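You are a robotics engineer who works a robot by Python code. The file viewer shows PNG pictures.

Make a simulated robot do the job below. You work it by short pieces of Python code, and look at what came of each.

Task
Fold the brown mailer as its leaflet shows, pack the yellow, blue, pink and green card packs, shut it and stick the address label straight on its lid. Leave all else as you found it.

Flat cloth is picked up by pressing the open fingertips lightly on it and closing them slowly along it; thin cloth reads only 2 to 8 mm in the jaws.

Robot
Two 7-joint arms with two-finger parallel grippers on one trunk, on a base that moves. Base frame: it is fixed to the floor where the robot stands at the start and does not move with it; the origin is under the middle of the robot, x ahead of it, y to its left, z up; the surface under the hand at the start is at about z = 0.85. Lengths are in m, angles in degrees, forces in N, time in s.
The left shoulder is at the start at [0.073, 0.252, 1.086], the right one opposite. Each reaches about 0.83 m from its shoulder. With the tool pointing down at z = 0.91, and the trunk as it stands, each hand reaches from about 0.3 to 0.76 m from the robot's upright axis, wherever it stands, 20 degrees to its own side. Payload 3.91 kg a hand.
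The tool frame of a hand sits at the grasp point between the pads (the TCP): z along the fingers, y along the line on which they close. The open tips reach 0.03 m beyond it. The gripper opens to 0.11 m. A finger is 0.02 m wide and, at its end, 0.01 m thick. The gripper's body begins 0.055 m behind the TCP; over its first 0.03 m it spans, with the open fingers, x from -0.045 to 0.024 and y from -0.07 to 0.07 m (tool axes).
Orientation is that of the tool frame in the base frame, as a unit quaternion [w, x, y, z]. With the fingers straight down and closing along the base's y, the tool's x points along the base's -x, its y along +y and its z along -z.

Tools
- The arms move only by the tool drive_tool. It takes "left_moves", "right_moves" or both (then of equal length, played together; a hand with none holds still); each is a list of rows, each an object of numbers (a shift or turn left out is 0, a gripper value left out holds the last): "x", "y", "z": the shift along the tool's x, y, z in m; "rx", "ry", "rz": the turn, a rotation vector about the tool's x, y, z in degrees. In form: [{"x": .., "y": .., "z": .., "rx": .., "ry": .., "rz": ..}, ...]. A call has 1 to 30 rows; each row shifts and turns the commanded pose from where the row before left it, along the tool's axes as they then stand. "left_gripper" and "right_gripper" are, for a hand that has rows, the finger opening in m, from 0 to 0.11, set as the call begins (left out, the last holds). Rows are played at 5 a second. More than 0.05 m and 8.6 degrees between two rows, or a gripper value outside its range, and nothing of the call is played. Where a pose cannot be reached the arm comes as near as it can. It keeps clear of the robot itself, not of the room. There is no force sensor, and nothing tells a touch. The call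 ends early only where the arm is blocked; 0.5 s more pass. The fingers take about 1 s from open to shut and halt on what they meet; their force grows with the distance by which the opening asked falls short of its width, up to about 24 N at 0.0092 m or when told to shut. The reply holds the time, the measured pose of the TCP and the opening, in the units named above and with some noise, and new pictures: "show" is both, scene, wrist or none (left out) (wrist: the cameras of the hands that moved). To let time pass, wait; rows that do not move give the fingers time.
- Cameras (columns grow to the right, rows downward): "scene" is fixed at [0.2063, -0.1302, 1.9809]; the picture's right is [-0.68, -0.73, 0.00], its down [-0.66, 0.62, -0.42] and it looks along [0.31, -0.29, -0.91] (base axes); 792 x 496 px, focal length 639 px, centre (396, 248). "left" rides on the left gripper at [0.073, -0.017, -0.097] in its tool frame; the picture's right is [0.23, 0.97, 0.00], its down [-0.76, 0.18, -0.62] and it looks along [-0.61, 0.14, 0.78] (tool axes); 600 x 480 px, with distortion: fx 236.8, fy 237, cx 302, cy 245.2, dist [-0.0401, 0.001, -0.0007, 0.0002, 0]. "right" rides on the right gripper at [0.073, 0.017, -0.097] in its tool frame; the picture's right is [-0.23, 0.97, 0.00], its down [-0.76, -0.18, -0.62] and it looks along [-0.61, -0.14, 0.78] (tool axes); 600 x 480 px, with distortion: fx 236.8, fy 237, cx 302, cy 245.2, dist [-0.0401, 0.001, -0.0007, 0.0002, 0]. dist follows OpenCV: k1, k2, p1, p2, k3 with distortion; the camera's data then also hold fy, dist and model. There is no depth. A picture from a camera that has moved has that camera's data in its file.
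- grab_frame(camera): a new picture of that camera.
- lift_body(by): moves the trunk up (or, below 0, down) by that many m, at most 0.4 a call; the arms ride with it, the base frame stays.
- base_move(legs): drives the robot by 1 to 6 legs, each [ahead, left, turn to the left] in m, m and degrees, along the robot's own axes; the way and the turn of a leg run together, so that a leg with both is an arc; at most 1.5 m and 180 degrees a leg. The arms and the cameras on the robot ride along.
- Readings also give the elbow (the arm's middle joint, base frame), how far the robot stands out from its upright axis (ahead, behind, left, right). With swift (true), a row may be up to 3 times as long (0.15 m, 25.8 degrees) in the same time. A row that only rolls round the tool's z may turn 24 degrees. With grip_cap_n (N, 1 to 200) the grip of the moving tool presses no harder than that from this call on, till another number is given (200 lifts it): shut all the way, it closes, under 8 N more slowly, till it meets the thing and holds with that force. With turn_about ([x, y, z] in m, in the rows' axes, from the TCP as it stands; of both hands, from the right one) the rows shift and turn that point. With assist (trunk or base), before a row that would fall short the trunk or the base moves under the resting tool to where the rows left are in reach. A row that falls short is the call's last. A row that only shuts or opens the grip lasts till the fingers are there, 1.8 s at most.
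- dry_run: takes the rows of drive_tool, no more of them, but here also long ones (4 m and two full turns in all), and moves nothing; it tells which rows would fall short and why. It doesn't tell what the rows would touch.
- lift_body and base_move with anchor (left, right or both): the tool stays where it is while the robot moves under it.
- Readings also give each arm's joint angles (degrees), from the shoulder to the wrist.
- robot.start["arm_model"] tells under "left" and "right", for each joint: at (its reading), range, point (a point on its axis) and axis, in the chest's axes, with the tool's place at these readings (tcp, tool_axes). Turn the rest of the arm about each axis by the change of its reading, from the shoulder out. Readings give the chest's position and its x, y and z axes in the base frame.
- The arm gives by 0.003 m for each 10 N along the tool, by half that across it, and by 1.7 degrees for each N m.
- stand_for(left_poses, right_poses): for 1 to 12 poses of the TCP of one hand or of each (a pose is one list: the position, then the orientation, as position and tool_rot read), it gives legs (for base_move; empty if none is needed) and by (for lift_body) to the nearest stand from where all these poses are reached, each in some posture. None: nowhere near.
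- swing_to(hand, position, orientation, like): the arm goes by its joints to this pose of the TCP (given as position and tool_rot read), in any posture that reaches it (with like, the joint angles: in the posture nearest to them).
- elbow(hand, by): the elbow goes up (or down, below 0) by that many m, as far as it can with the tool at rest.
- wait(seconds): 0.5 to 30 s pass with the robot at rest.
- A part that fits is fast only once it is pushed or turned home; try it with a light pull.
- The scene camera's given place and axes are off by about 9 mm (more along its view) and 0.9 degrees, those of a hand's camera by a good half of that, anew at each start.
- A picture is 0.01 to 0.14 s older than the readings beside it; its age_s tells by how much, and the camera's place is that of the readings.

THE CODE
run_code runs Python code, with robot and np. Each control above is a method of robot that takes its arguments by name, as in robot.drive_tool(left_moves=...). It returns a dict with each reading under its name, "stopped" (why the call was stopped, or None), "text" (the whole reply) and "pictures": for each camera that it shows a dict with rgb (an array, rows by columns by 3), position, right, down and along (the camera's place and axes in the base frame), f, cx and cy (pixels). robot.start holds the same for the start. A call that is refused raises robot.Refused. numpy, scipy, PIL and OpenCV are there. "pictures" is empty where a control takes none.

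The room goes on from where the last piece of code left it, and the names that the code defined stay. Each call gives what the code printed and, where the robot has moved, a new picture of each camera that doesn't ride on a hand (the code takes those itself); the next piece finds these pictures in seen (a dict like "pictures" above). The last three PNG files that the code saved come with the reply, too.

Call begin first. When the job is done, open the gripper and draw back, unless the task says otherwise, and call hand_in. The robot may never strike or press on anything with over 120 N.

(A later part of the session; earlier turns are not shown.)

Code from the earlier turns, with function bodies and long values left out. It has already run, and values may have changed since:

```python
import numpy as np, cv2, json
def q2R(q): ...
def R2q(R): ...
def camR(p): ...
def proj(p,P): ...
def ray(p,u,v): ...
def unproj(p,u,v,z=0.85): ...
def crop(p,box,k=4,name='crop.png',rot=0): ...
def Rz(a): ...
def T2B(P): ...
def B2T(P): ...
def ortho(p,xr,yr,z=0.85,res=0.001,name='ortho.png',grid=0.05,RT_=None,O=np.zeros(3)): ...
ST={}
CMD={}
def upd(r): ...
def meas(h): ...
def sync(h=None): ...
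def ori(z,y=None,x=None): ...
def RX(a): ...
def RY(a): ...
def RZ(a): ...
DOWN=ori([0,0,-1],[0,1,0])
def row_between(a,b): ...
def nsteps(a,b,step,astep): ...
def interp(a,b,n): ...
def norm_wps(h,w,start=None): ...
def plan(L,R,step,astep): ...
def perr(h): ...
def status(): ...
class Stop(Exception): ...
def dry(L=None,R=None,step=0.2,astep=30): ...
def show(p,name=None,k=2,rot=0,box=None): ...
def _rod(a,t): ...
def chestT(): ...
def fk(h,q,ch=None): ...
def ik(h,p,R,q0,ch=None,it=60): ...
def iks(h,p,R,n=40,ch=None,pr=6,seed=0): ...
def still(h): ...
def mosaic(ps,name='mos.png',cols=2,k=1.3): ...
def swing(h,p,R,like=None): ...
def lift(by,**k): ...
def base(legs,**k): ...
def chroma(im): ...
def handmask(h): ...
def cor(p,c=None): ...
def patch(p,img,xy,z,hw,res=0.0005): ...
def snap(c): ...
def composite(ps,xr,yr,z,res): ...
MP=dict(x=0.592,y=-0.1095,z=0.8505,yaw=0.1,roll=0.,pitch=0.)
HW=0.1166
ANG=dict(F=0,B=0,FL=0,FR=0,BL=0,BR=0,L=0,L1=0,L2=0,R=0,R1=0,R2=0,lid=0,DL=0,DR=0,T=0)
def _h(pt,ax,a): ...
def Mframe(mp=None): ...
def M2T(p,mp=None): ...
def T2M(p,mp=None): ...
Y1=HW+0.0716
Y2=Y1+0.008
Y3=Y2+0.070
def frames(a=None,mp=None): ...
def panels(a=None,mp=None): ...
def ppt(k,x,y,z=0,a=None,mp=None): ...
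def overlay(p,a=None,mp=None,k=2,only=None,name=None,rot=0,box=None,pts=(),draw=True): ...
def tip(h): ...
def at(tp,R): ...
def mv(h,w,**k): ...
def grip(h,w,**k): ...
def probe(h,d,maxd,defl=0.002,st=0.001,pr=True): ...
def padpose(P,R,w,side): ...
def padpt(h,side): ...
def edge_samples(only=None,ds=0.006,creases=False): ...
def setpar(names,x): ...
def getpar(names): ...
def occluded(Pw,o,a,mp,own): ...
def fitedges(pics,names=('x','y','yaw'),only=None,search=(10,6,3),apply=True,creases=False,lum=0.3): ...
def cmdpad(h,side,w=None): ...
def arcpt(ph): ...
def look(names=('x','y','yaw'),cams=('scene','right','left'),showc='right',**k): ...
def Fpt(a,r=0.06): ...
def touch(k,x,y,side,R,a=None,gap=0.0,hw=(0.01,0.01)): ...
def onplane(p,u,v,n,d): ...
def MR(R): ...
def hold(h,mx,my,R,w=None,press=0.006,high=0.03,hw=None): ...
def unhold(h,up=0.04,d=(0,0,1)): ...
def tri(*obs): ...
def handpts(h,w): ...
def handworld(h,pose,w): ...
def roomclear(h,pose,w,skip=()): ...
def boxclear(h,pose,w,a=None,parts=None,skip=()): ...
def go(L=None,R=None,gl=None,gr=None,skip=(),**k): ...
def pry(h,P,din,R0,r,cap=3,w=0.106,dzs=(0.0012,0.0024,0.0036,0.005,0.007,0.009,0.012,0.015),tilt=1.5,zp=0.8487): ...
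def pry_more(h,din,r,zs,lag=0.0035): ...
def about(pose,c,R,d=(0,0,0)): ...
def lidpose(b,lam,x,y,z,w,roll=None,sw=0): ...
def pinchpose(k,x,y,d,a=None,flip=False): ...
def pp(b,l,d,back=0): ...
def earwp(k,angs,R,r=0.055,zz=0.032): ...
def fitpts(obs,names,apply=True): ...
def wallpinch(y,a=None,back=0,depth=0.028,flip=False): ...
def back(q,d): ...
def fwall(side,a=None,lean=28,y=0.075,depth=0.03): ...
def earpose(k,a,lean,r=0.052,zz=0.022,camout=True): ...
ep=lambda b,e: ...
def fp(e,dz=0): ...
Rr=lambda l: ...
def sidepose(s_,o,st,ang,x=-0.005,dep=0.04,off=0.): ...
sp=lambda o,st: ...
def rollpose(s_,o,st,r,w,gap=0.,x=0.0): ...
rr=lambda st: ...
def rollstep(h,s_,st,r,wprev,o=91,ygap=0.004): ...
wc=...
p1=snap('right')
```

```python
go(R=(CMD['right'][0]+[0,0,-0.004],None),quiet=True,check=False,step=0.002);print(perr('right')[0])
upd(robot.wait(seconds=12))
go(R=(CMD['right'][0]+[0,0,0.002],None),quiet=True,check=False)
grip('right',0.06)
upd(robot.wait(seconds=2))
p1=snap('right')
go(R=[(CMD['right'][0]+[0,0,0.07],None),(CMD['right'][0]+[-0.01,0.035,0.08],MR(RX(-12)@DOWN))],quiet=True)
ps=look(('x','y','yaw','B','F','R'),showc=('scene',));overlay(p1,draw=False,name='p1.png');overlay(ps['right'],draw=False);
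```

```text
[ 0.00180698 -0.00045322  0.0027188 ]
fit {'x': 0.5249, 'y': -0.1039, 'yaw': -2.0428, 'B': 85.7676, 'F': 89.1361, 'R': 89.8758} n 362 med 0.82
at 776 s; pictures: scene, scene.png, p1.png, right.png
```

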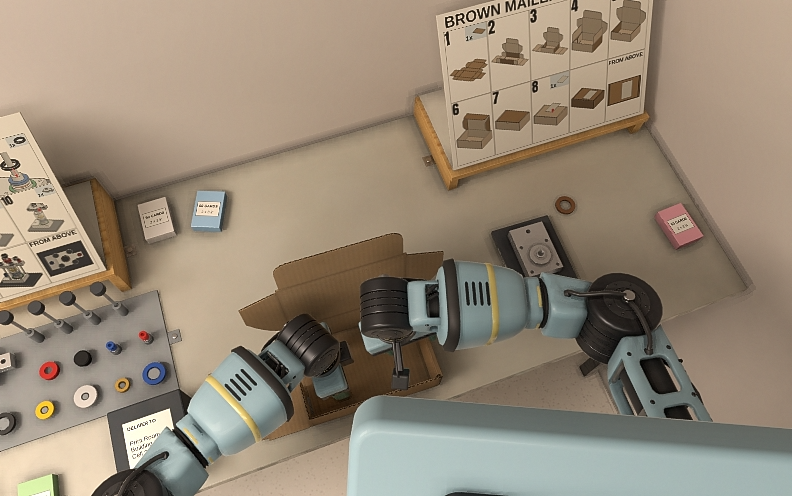

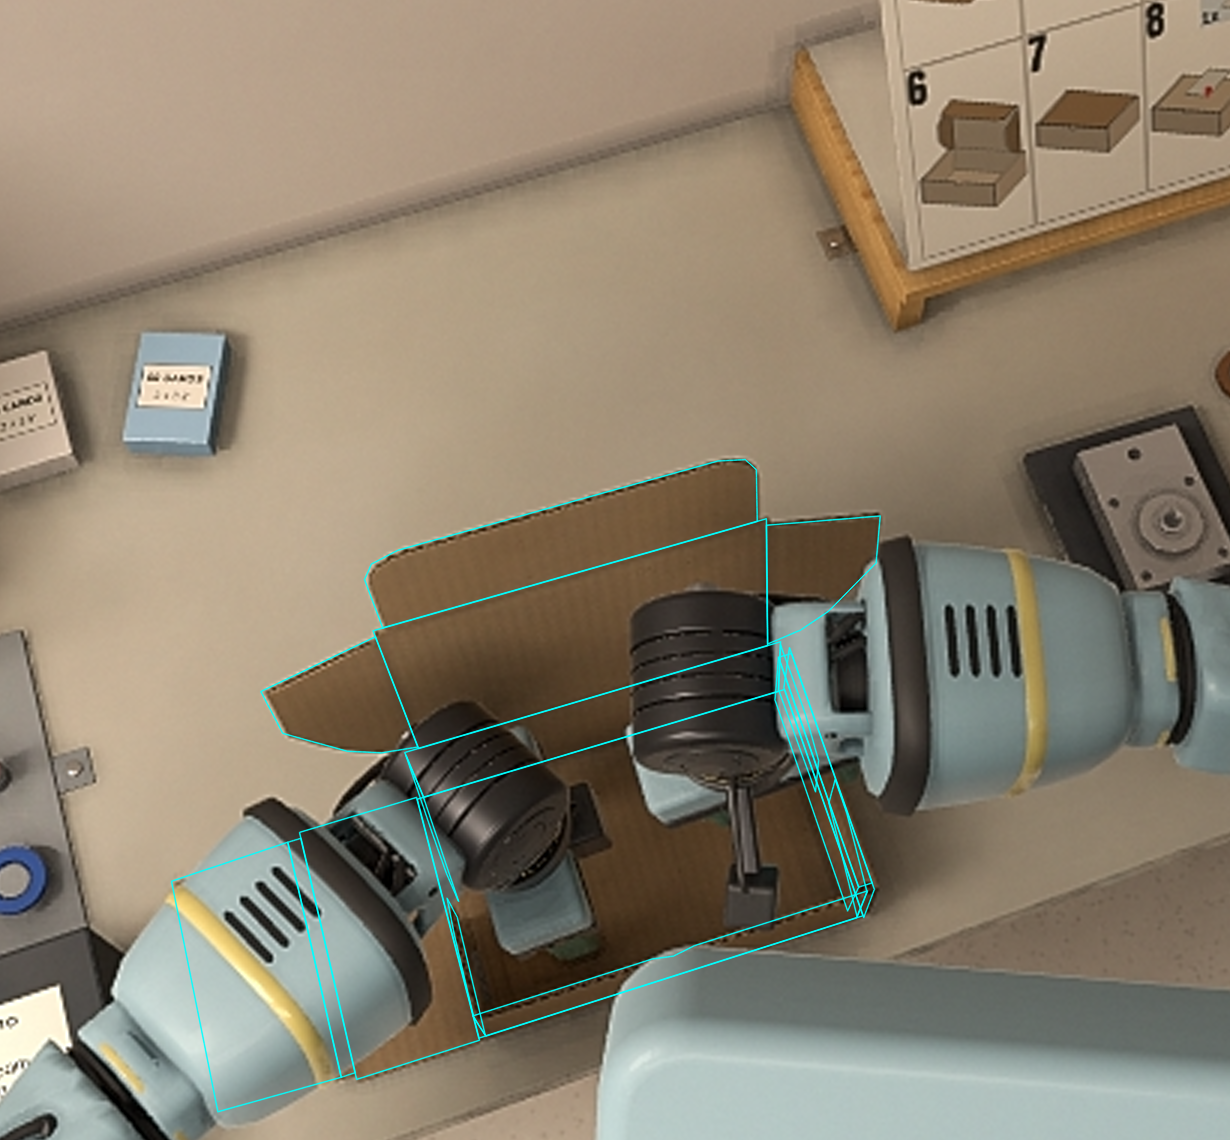

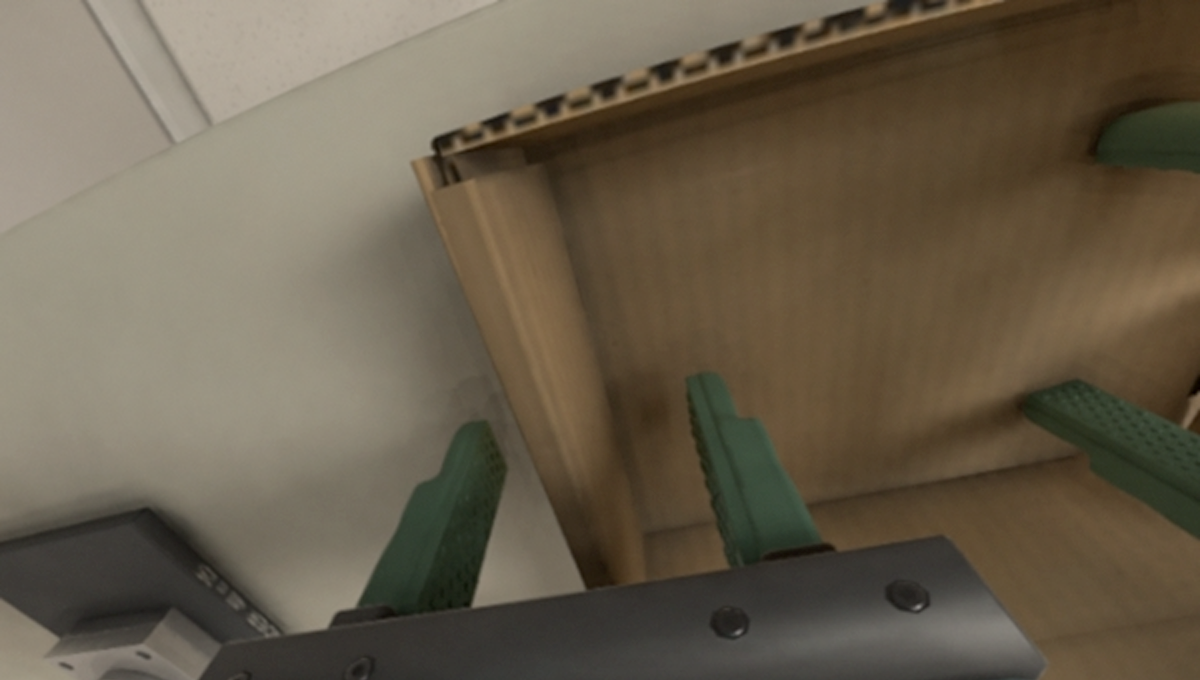

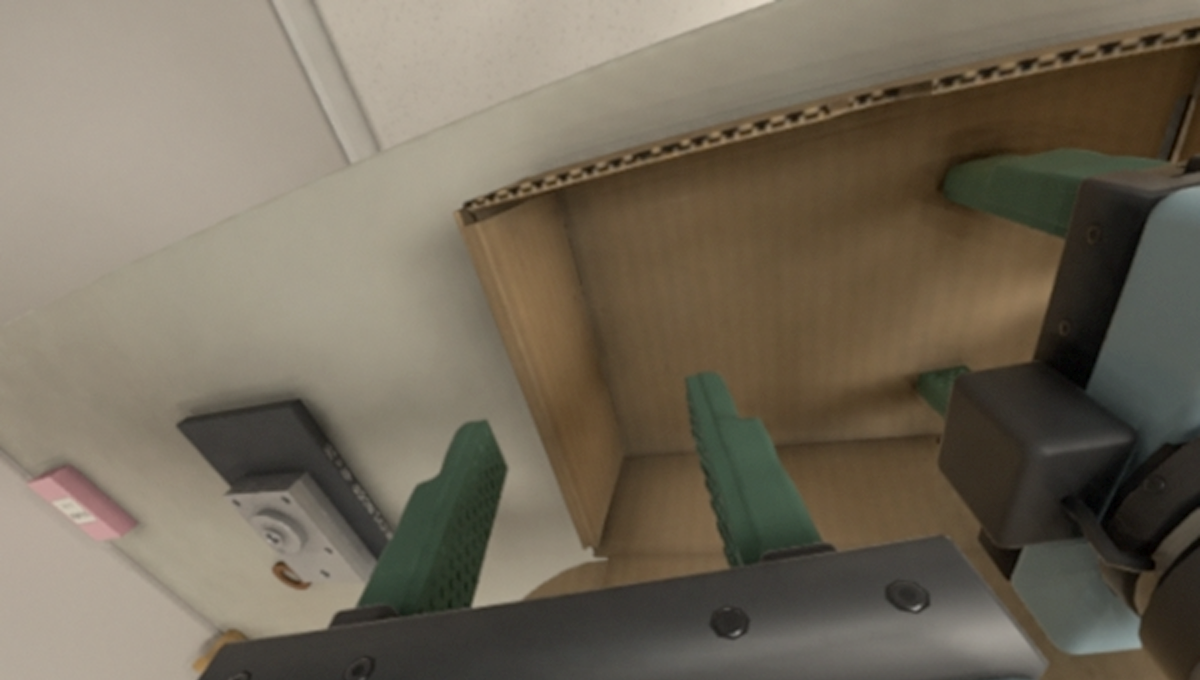

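```python
print(T2M(B2T(unproj(p1,545/2,165/2,0.8535))),T2M(B2T(unproj(ps['right'],626/2,455/2,0.8535))))
def dwall(s_,zt=0.03,x=0.0,lean=0):
    return at(M2T([x,s_*0.1128,zt]),MR(RY(-lean)@DOWN))
go(R=back(dwall(-1),0.07),gr=0.04,free='r',quiet=True)
go(R=dwall(-1),free='r',fix=True,step=0.015,quiet=True)
grip('right',0.0);print(ST['right_width'])
go(L=(CMD['left'][0]+[0,0.015,0.12],None),quiet=True,step=0.02)
m0=dict(MP);m1=dict(x=0.53,y=-0.215,yaw=0.);W=[]
for t in np.linspace(0.1,1,10):
    for k in m1: MP[k]=m0[k]+(m1[k]-m0[k])*t
    W.append(dwall(-1,0.0305))
go(R=W,step=0.012,quiet=True)
grip('right',0.04)
go(R=back(CMD['right'],0.08),quiet=True)
RRx=MR(RX(8)@RZ(90)@DOWN);P=M2T([0,-0.05,0.003])
go(R=at(P+[0,-0.015,0.11],RRx),L=([0.52,0.02,0.99],DOWN),gr=0.07,free='lr',quiet=True)
ps=look(('x','y','yaw','B','lid','F','FL','BL'),showc=('left','scene'))
```

```text
[-0.0672973  -0.10758389  0.0022    ] [ 0.07098411 -0.10677761  0.0022    ]
0.0087
fit {'x': 0.5298, 'y': -0.219, 'yaw': -0.2213, 'B': 85.6905, 'lid': -3.6497, 'F': 88.0299, 'FL': 88.4441, 'BL': 90.8634} n 482 med 0.68
at 789 s; pictures: scene, left.png, scene.png
```

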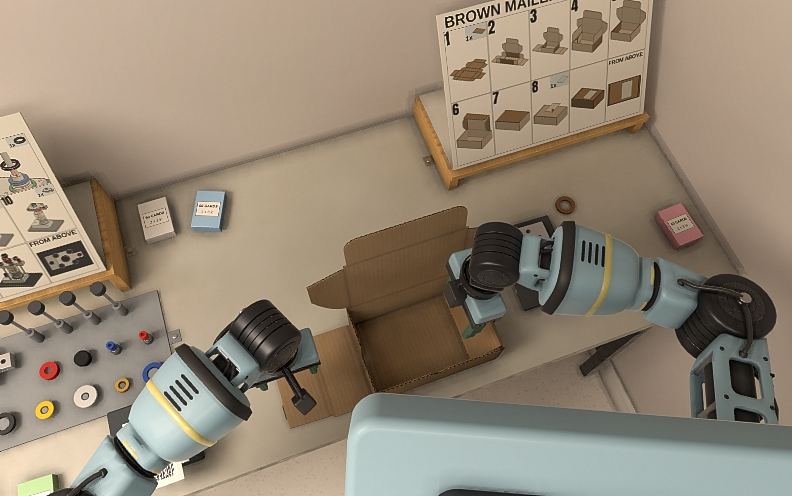

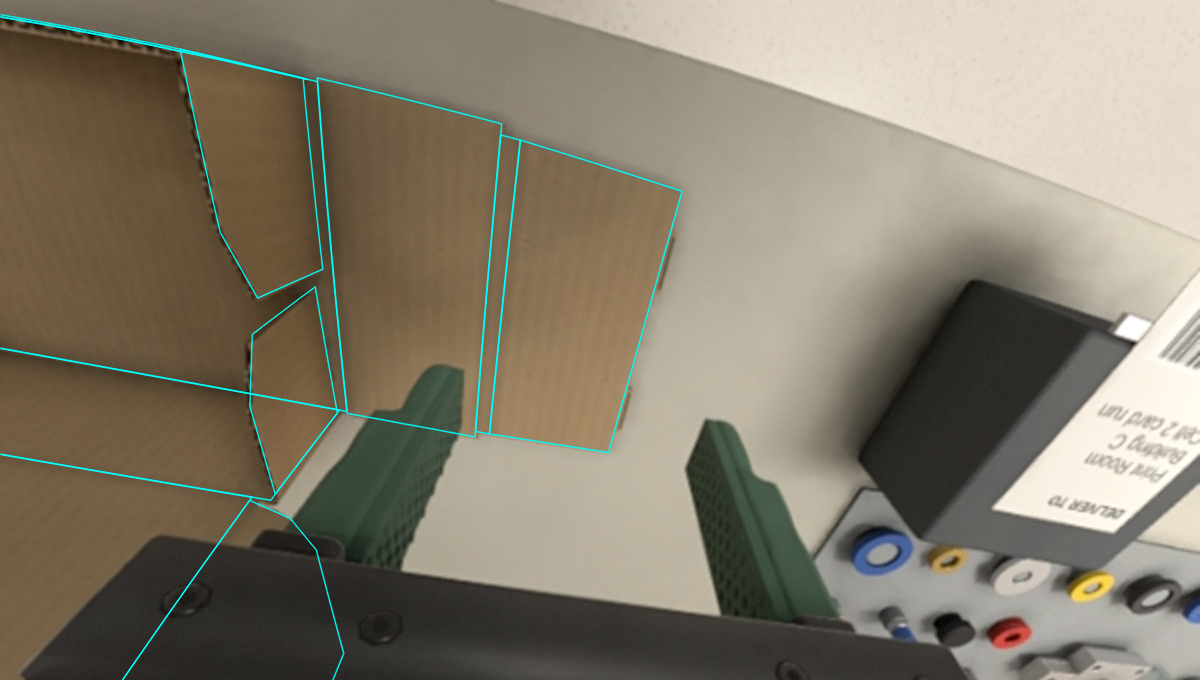

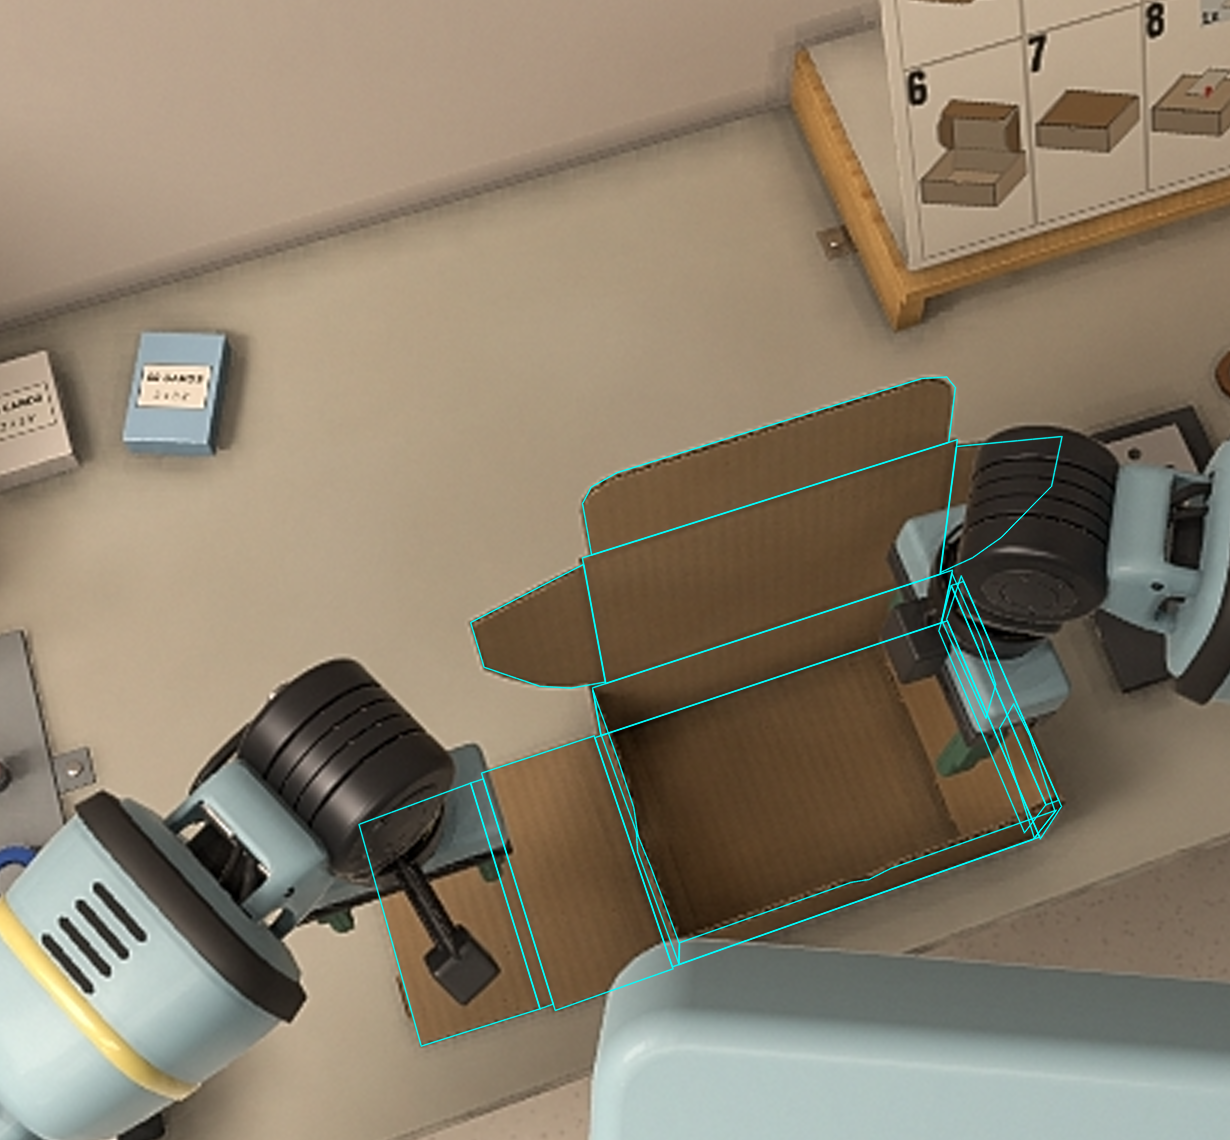

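```python
go(R=(M2T([-0.01,-0.06,0.16]),MR(DOWN)),gr=0.08,free='r',quiet=True)
ANG.update(R=90,R1=72,R2=72)
ps=look(('x','y','yaw','B','F','R','R2'),showc=('right',),search=(20,10,5,3))
overlay(ps['right'],draw=False,name='p1.png');
```

```text
fit {'x': 0.5302, 'y': -0.2185, 'yaw': 0.0466, 'B': 85.7609, 'F': 89.5981, 'R': 88.2907, 'R2': 70.5781} n 592 med 0.52
at 792 s; pictures: scene, right.png, p1.png
```

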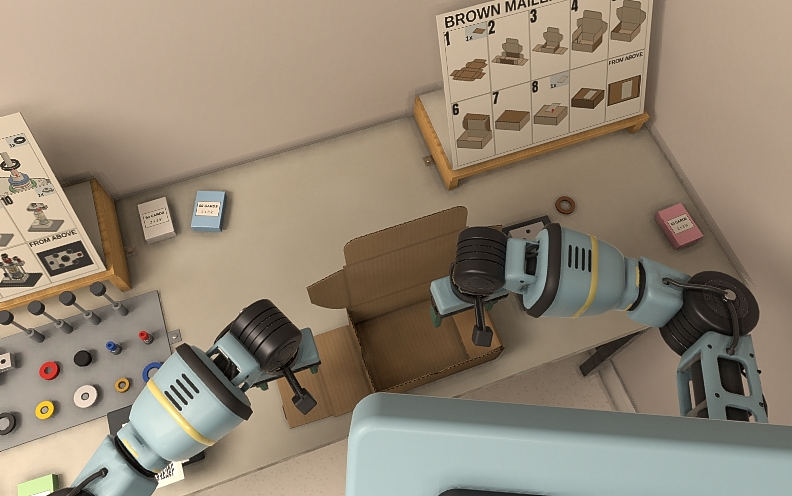

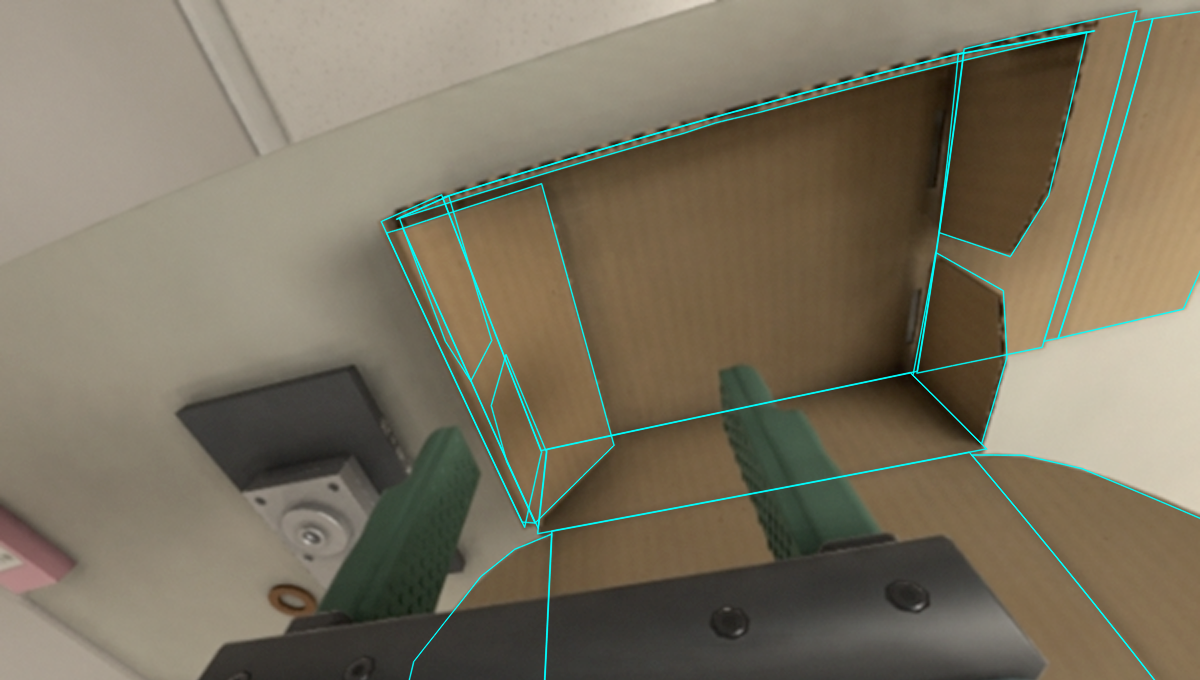

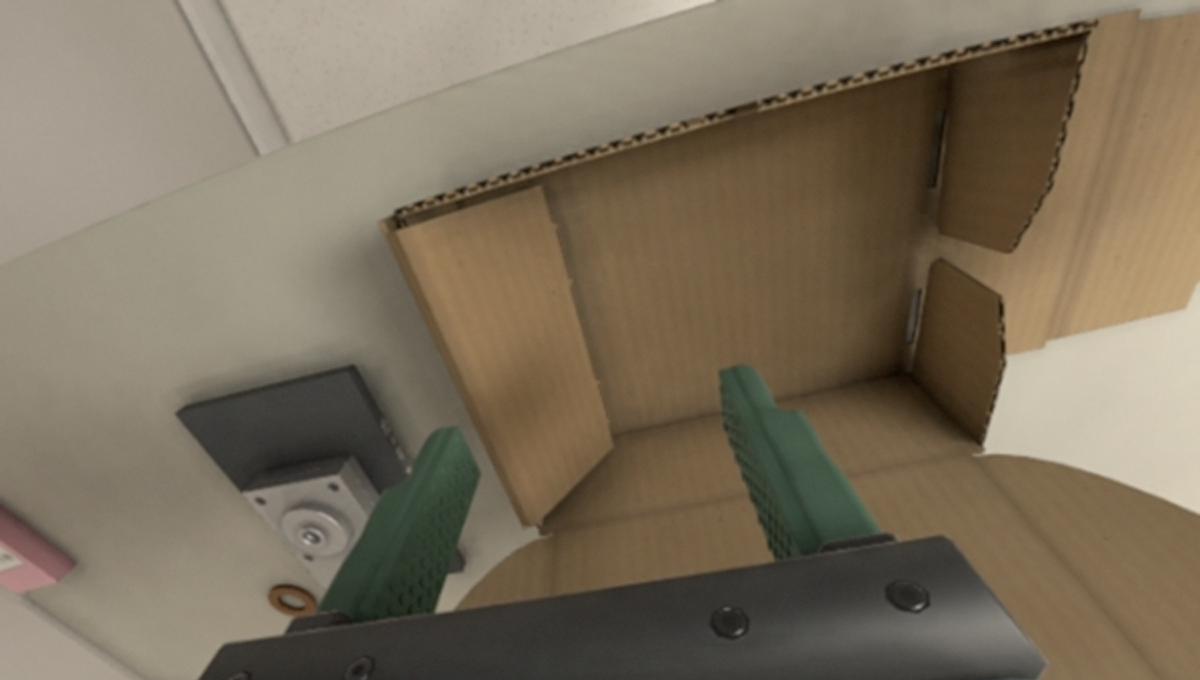

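```python
def lockwall(h,s_,st0=140,hold_s=25):
    g='g'+h[0]
    q=rollpose(s_,89,st0-8,0.052,0.0);ya=T2M(q[0])[1];w0=abs(s_*(HW+0.005)-ya)
    q=rollpose(s_,89,st0-8,0.052,w0)
    mv(h,(q[0]+[0,0,0.05],q[1]),free=h[0],quiet=True,**{g:w0})
    mv(h,q,free=h[0],fix=True,quiet=True,step=0.012)
    wc=w0
    for st in range(st0,175,6):
        wc=rollstep(h,s_,st,0.052-max(0,st-150)*0.00012,wc,o=90,ygap=0.002)
    mv(h,dwall(s_,0.0245),quiet=True,check=False,**{g:0.0});grip(h,0.0)
    print('closed',ST[h+'_width'],(perr(h)[0]*1000).round(1))
lockwall('right',-1)
overlay(snap('right'),draw=False,name='p1.png');
```

```text
140 w 0.0426 0.0432 [ 1.5  2.9 -1.2]
146 w 0.0390 0.0387 [ 0.5  1.6 -1.8]
152 w 0.0348 0.0349 [-0.1  1.3 -0.1]
158 w 0.0302 0.0298 [-1.9  1.  -1.1]
164 w 0.0254 0.0234 [-2.6  0.2 -1.8]
170 w 0.0204 0.0208 [ 0.2 -0.4 -0.5]
closed 0.0084 [-0.   0.7 -0.6]
at 801 s; pictures: scene, p1.png
```

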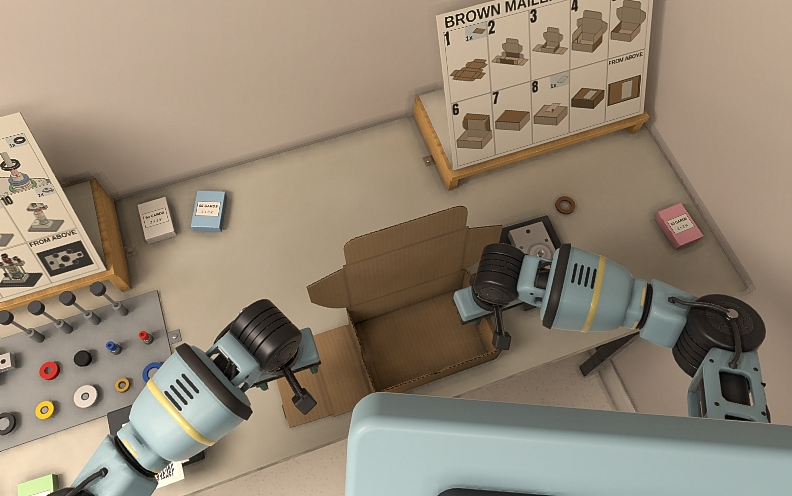

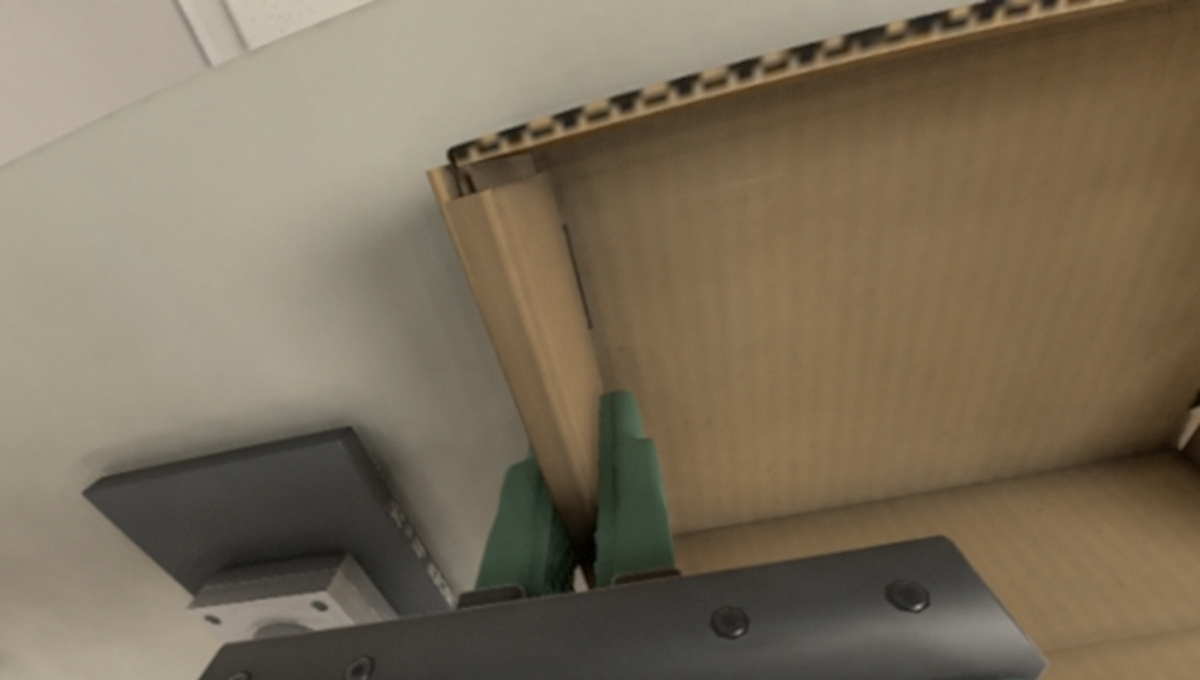

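```python
def seat(h,hold_s=30):
    probe(h,[0,0,-1],0.009,0.003,st=0.0015,pr=False);print('lag',(perr(h)[0]*1000).round(1),tip(h).round(4))
    upd(robot.wait(seconds=hold_s))
    for w_ in (0.005,0.009,0.0125,0.016,0.03,0.05): grip(h,w_)
    print(ST[h+'_width'],tip(h).round(4))
def foot(p,s_):
    overlay(p,draw=False,name='p1.png')
seat('right')
upd(robot.wait(seconds=3))
p1=snap('right')
go(R=(CMD['right'][0]+[0,0,0.075],None),quiet=True,step=0.02)
go(R=(M2T([-0.01,-0.06,0.16]),MR(DOWN)),free='r',quiet=True)
upd(robot.wait(seconds=5))
ANG.update(R=90,R1=90,R2=89)
ps=look(('x','y','yaw','B','F','R','R2'),showc=('right',))
overlay(p1,draw=False,name='p1.png');
```

```text
lag [-0.   0.7  3.9] [ 0.5303 -0.3306  0.8752]
0.0506 [ 0.5301 -0.3307  0.8702]
fit {'x': 0.5304, 'y': -0.2187, 'yaw': -0.445, 'B': 85.4836, 'F': 90.2364, 'R': 91.1852, 'R2': 89.4988} n 581 med 0.66
at 847 s; pictures: scene, right.png, p1.png
```

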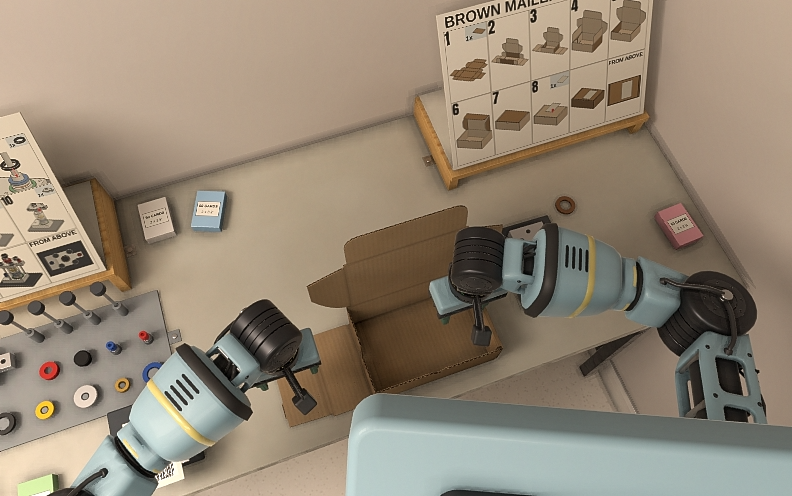

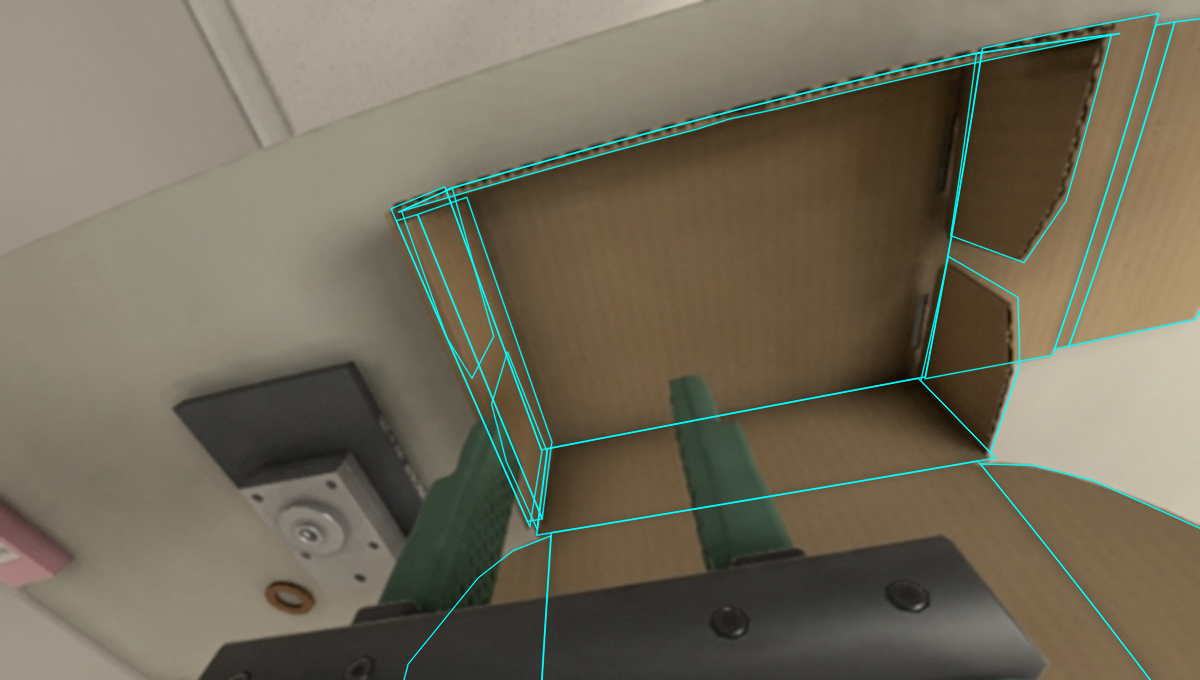

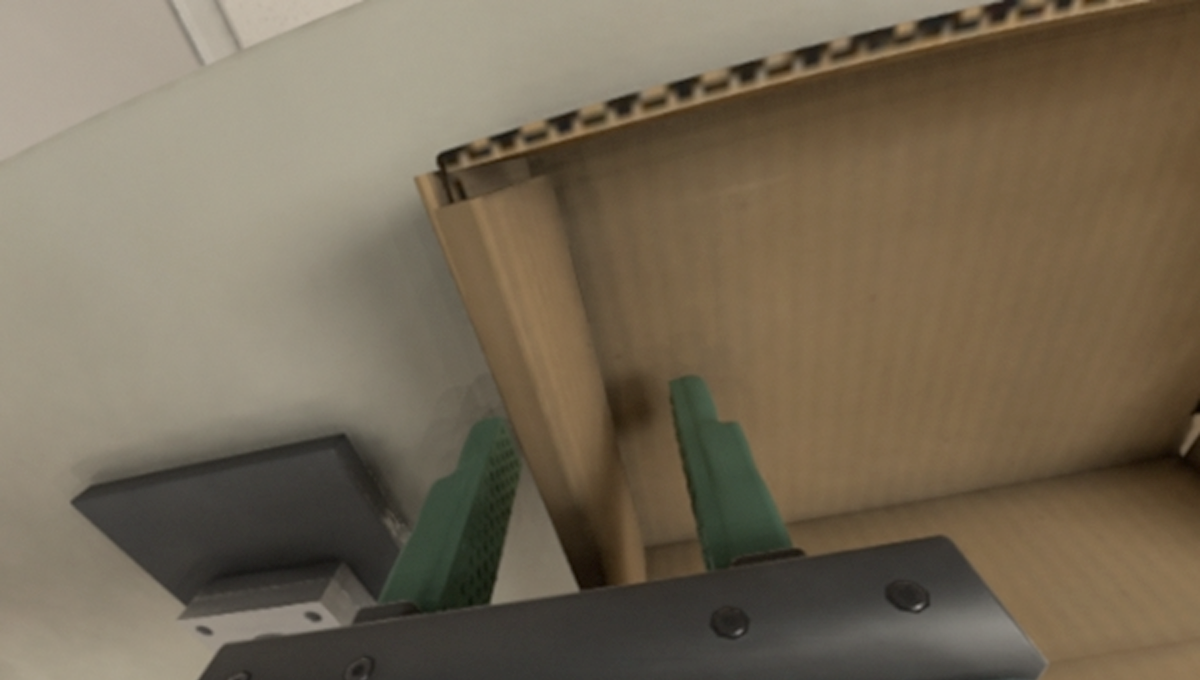

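```python
ANG.update(R=90,R1=90,R2=90,FR=90,BR=90,F=89)
RRx=MR(RX(8)@RZ(90)@DOWN);P=M2T([0,-0.05,0.003])
print(boxclear('right',at(P,RRx),0.07))
go(R=at(P+[0,-0.015,0.12],RRx),gr=0.07,free='r',quiet=True)
hold('right',0.0,-0.05,RRx,0.07,high=0.1,press=0.007)
ps=look(('x','y','yaw'),showc=())
dinL=-MR(np.eye(3))[:,1]
ok=pry('left',M2T([0.0,Y3,0]),dinL,MR(DOWN),0.076)
if ok: ok=pry_more('left',dinL,0.08,[0.003]*9)
print(ok)
ANG.update(L=3,L1=12,L2=12)
ps=look(('L','L2'),showc=('left',))
```

```text
{'body': (0.011, 'lid'), 'finger': (0.002, 'base'), 'wrist': (0.032, 'T'), 'cam': (0.04, 'R1')}
hold right [ 0.5293 -0.2681  0.8532] lag [-0.7  0.5  6.5]
fit {'x': 0.5312, 'y': -0.2178, 'yaw': -0.4044} n 397 med 0.53
down [0.5338 0.0526 0.8505] [ 0.5327 -0.0535  0.8539] [ 0.5 -0.7  1.9]
closed 0.0922 [0.5341 0.0463 0.8506] edge off 2.0 [ 0.8 -0.1  1.6]
  dz 0.0012 [0.5327 0.046  0.8524] 0.0876 lag 1.6
  dz 0.0024 [0.5326 0.0461 0.8526] 0.0876 lag 1.7
  dz 0.0036 [0.534  0.0477 0.8521] 0.0877 lag 3.4
  dz 0.005 [0.5328 0.0463 0.8544] 0.088 lag 2.0
  dz 0.007 [0.5346 0.0473 0.8554] 0.0879 lag 3.3
  dz 0.009 [0.5342 0.0468 0.8569] 0.0878 lag 3.1
  dz 0.012 [0.535  0.0467 0.8617] 0.0878 lag 3.4
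  dz 0.015 [0.5344 0.0459 0.8642] 0.0878 lag 3.1
   [0.5338 0.0453 0.8675] 0.0879 lag 3.3
   [0.5348 0.0448 0.8708] 0.0878 lag 3.7
   [0.5354 0.0433 0.8739] 0.0878 lag 2.9
   [0.5342 0.0427 0.8767] 0.0879 lag 3.5
   [0.5338 0.0398 0.8814] 0.0878 lag 1.7
   [0.5349 0.0402 0.8833] 0.0881 lag 4.1
   [0.5346 0.0377 0.8875] 0.0875 lag 3.1
   [0.5345 0.0369 0.8888] 0.088 lag 3.9
   [0.5343 0.0343 0.893 ] 0.0878 lag 3.0
True
fit {'L': 1.2784, 'L2': 21.89} n 373 med 0.99
at 876 s; pictures: scene, left.png
```

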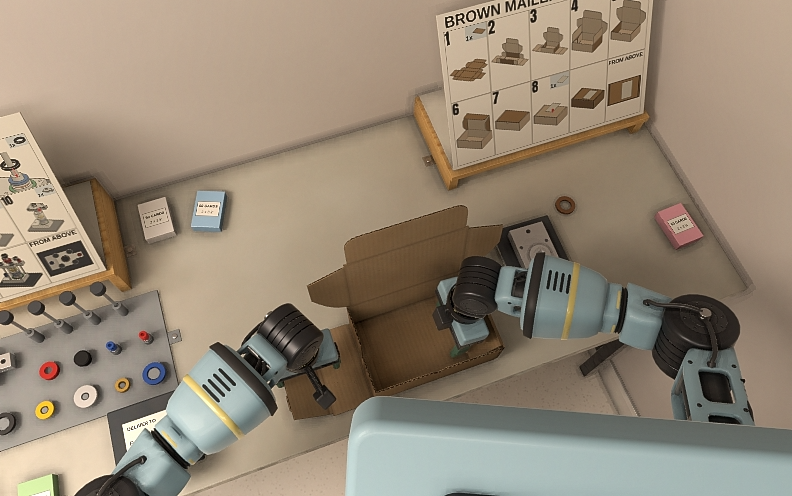

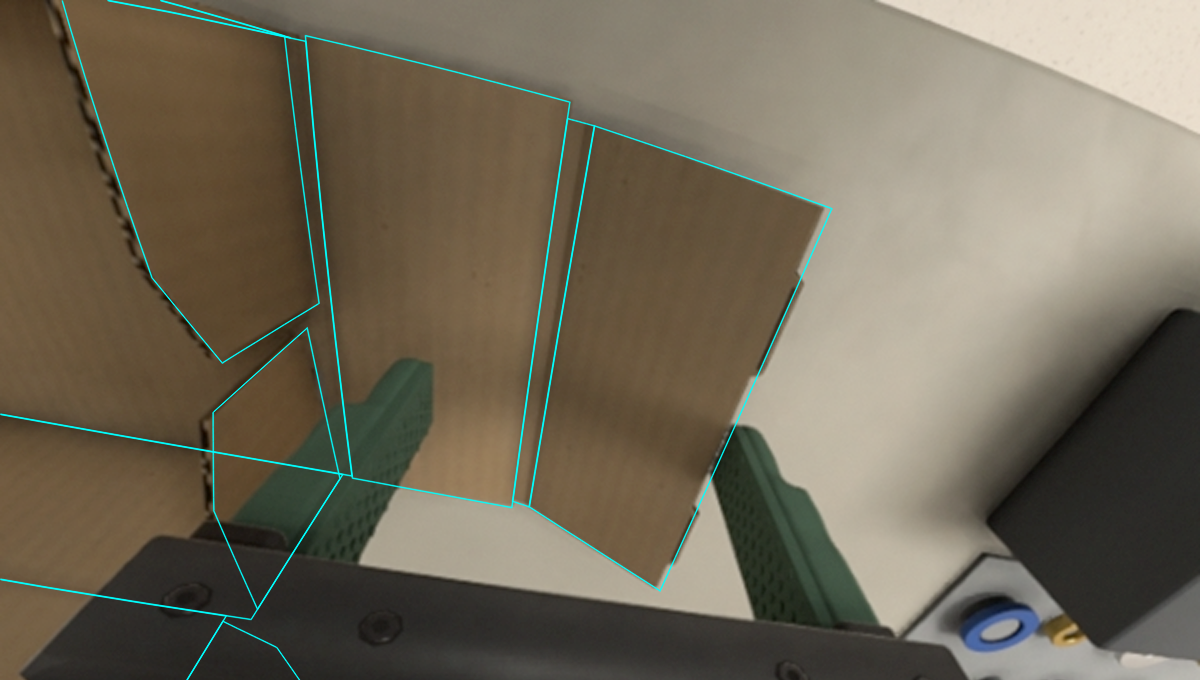

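```python
status()
print(MP, ANG)
```

```text
left pos [ 0.5339 -0.0094  0.9233] err mm [1.2 3.  1. ] deg [ 1.1 -0.1 -0.1] w 0.0878 q [76.3, 24.3, -83.5, 87.3, 70.4, -86.0, 61.8] elb [0.37 0.25 1.14]
right pos [ 0.5294 -0.2724  0.8829] err mm [-0.6  0.4  6.5] deg [-0.2 -0.2 -0. ] w 0.0704 q [72.6, 35.3, -85.2, 90.0, 73.5, -73.7, -34.6] elb [ 0.34 -0.53  1.14]
{'x': 0.5311910243315406, 'y': -0.217817984612028, 'z': 0.8513, 'yaw': -0.4044042220917202, 'roll': 0.0, 'pitch': 0.0} {'F': 89, 'B': 85.48362692875294, 'FL': 88.44407984221611, 'FR': 90, 'BL': 90.86342189220952, 'BR': 90, 'L': 1.2784274209351505, 'L1': 12, 'L2': 21.890014033706766, 'R': 90, 'R1': 90, 'R2': 90, 'lid': -3.6496575695899196, 'DL': 0, 'DR': 1.0919226085715252, 'T': 0}
at 876 s; pictures: none, as the robot has not moved
```

```python
upd(robot.wait(seconds=12))
ps=look(names=None,showc=['scene','left'])
```

```text
at 891 s; pictures: scene, scene.png, left.png
```

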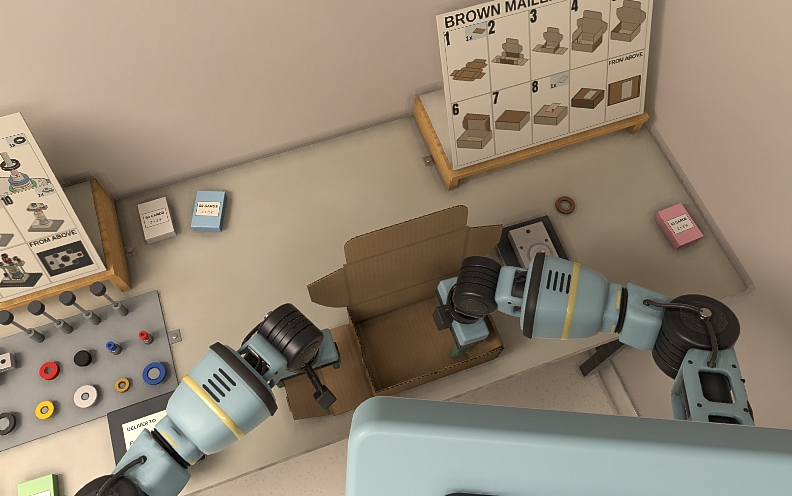

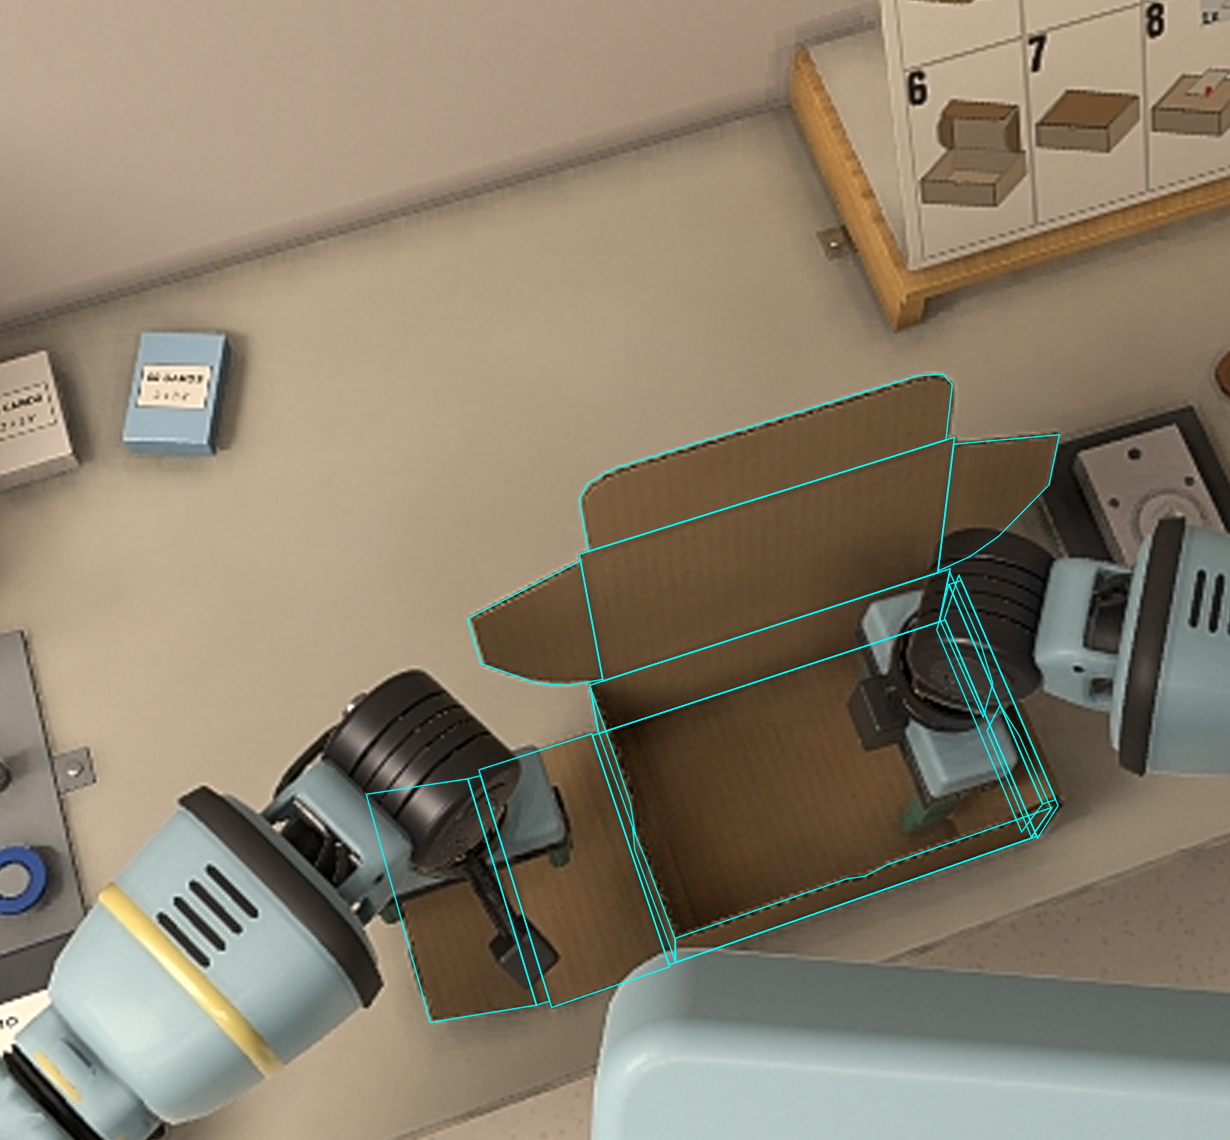

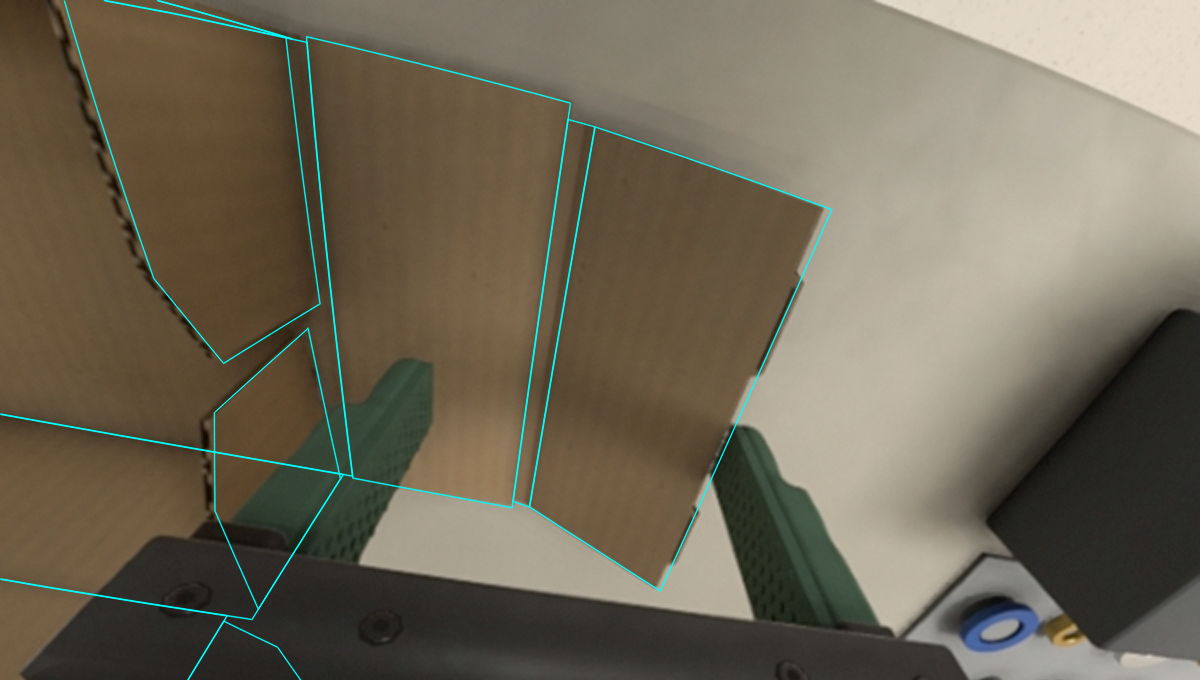

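```python
grip('left',0.11,grip_cap_n=200)
mv('left',(CMD['left'][0]+[0,0,0.03]-dinL*0.004,None),quiet=True)
ANG.update(L1=2,L2=4)
ps=look(names=('L2',),cams=('scene','left'),showc=['left'],search=12)
print(ANG); status()
```

```text
Traceback (most recent call last):
  File "code99", line 4, in <module>
    ps=look(names=('L2',),cams=('scene','left'),showc=['left'],search=12)
  File "code33", line 4, in look
    if names: fitedges(list(ps.values()),names,**k)
              ~~~~~~~~^^^^^^^^^^^^^^^^^^^^^^^^^^^^^
  File "code24", line 49, in fitedges
    for sw in search:
              ^^^^^^
TypeError: 'int' object is not iterable
at 895 s; pictures: scene
```

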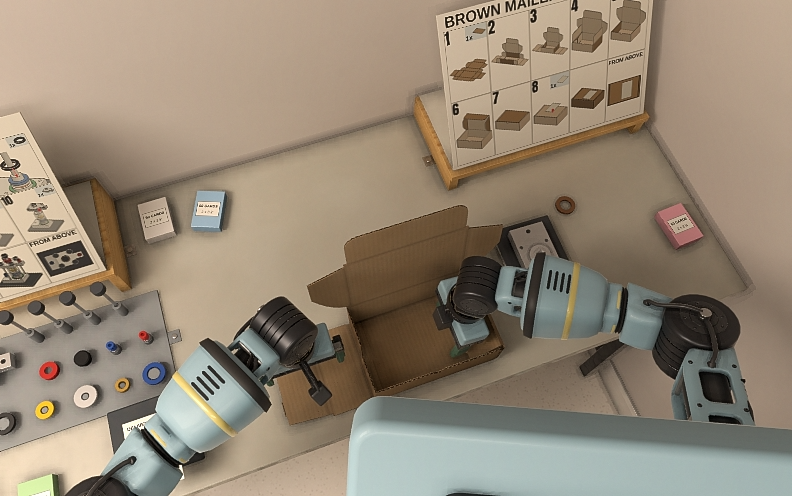

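```python
ps=look(names=('L2',),cams=('scene','left'),showc=['left'])
print(ANG); status(); print(Y1,Y2,Y3, M2T([0,Y3,0]), ppt('L2',0,Y3))
```

```text
fit {'L2': 4.6192} n 359 med 0.95
{'F': 89, 'B': 85.48362692875294, 'FL': 88.44407984221611, 'FR': 90, 'BL': 90.86342189220952, 'BR': 90, 'L': 1.2784274209351505, 'L1': 2, 'L2': 4.6192212770327, 'R': 90, 'R1': 90, 'R2': 90, 'lid': -3.6496575695899196, 'DL': 0, 'DR': 1.0919226085715252, 'T': 0}
left pos [ 0.5344 -0.0075  0.9527] err mm [1.8 0.9 0.4] deg [ 0.1 -0.1 -0.1] w 0.1097 q [78.0, 25.5, -81.4, 89.5, 72.7, -88.3, 62.0] elb [0.37 0.26 1.15]
right pos [ 0.5295 -0.2726  0.8829] err mm [-0.5  0.2  6.5] deg [-0.2 -0.1 -0. ] w 0.0704 q [72.6, 35.3, -85.2, 90.0, 73.6, -73.7, -34.6] elb [ 0.34 -0.53  1.14]
0.18819999999999998 0.19619999999999999 0.2662 [0.5330699  0.04837538 0.8513    ] [0.53306499 0.04768054 0.86297324]
at 895 s; pictures: left.png
```

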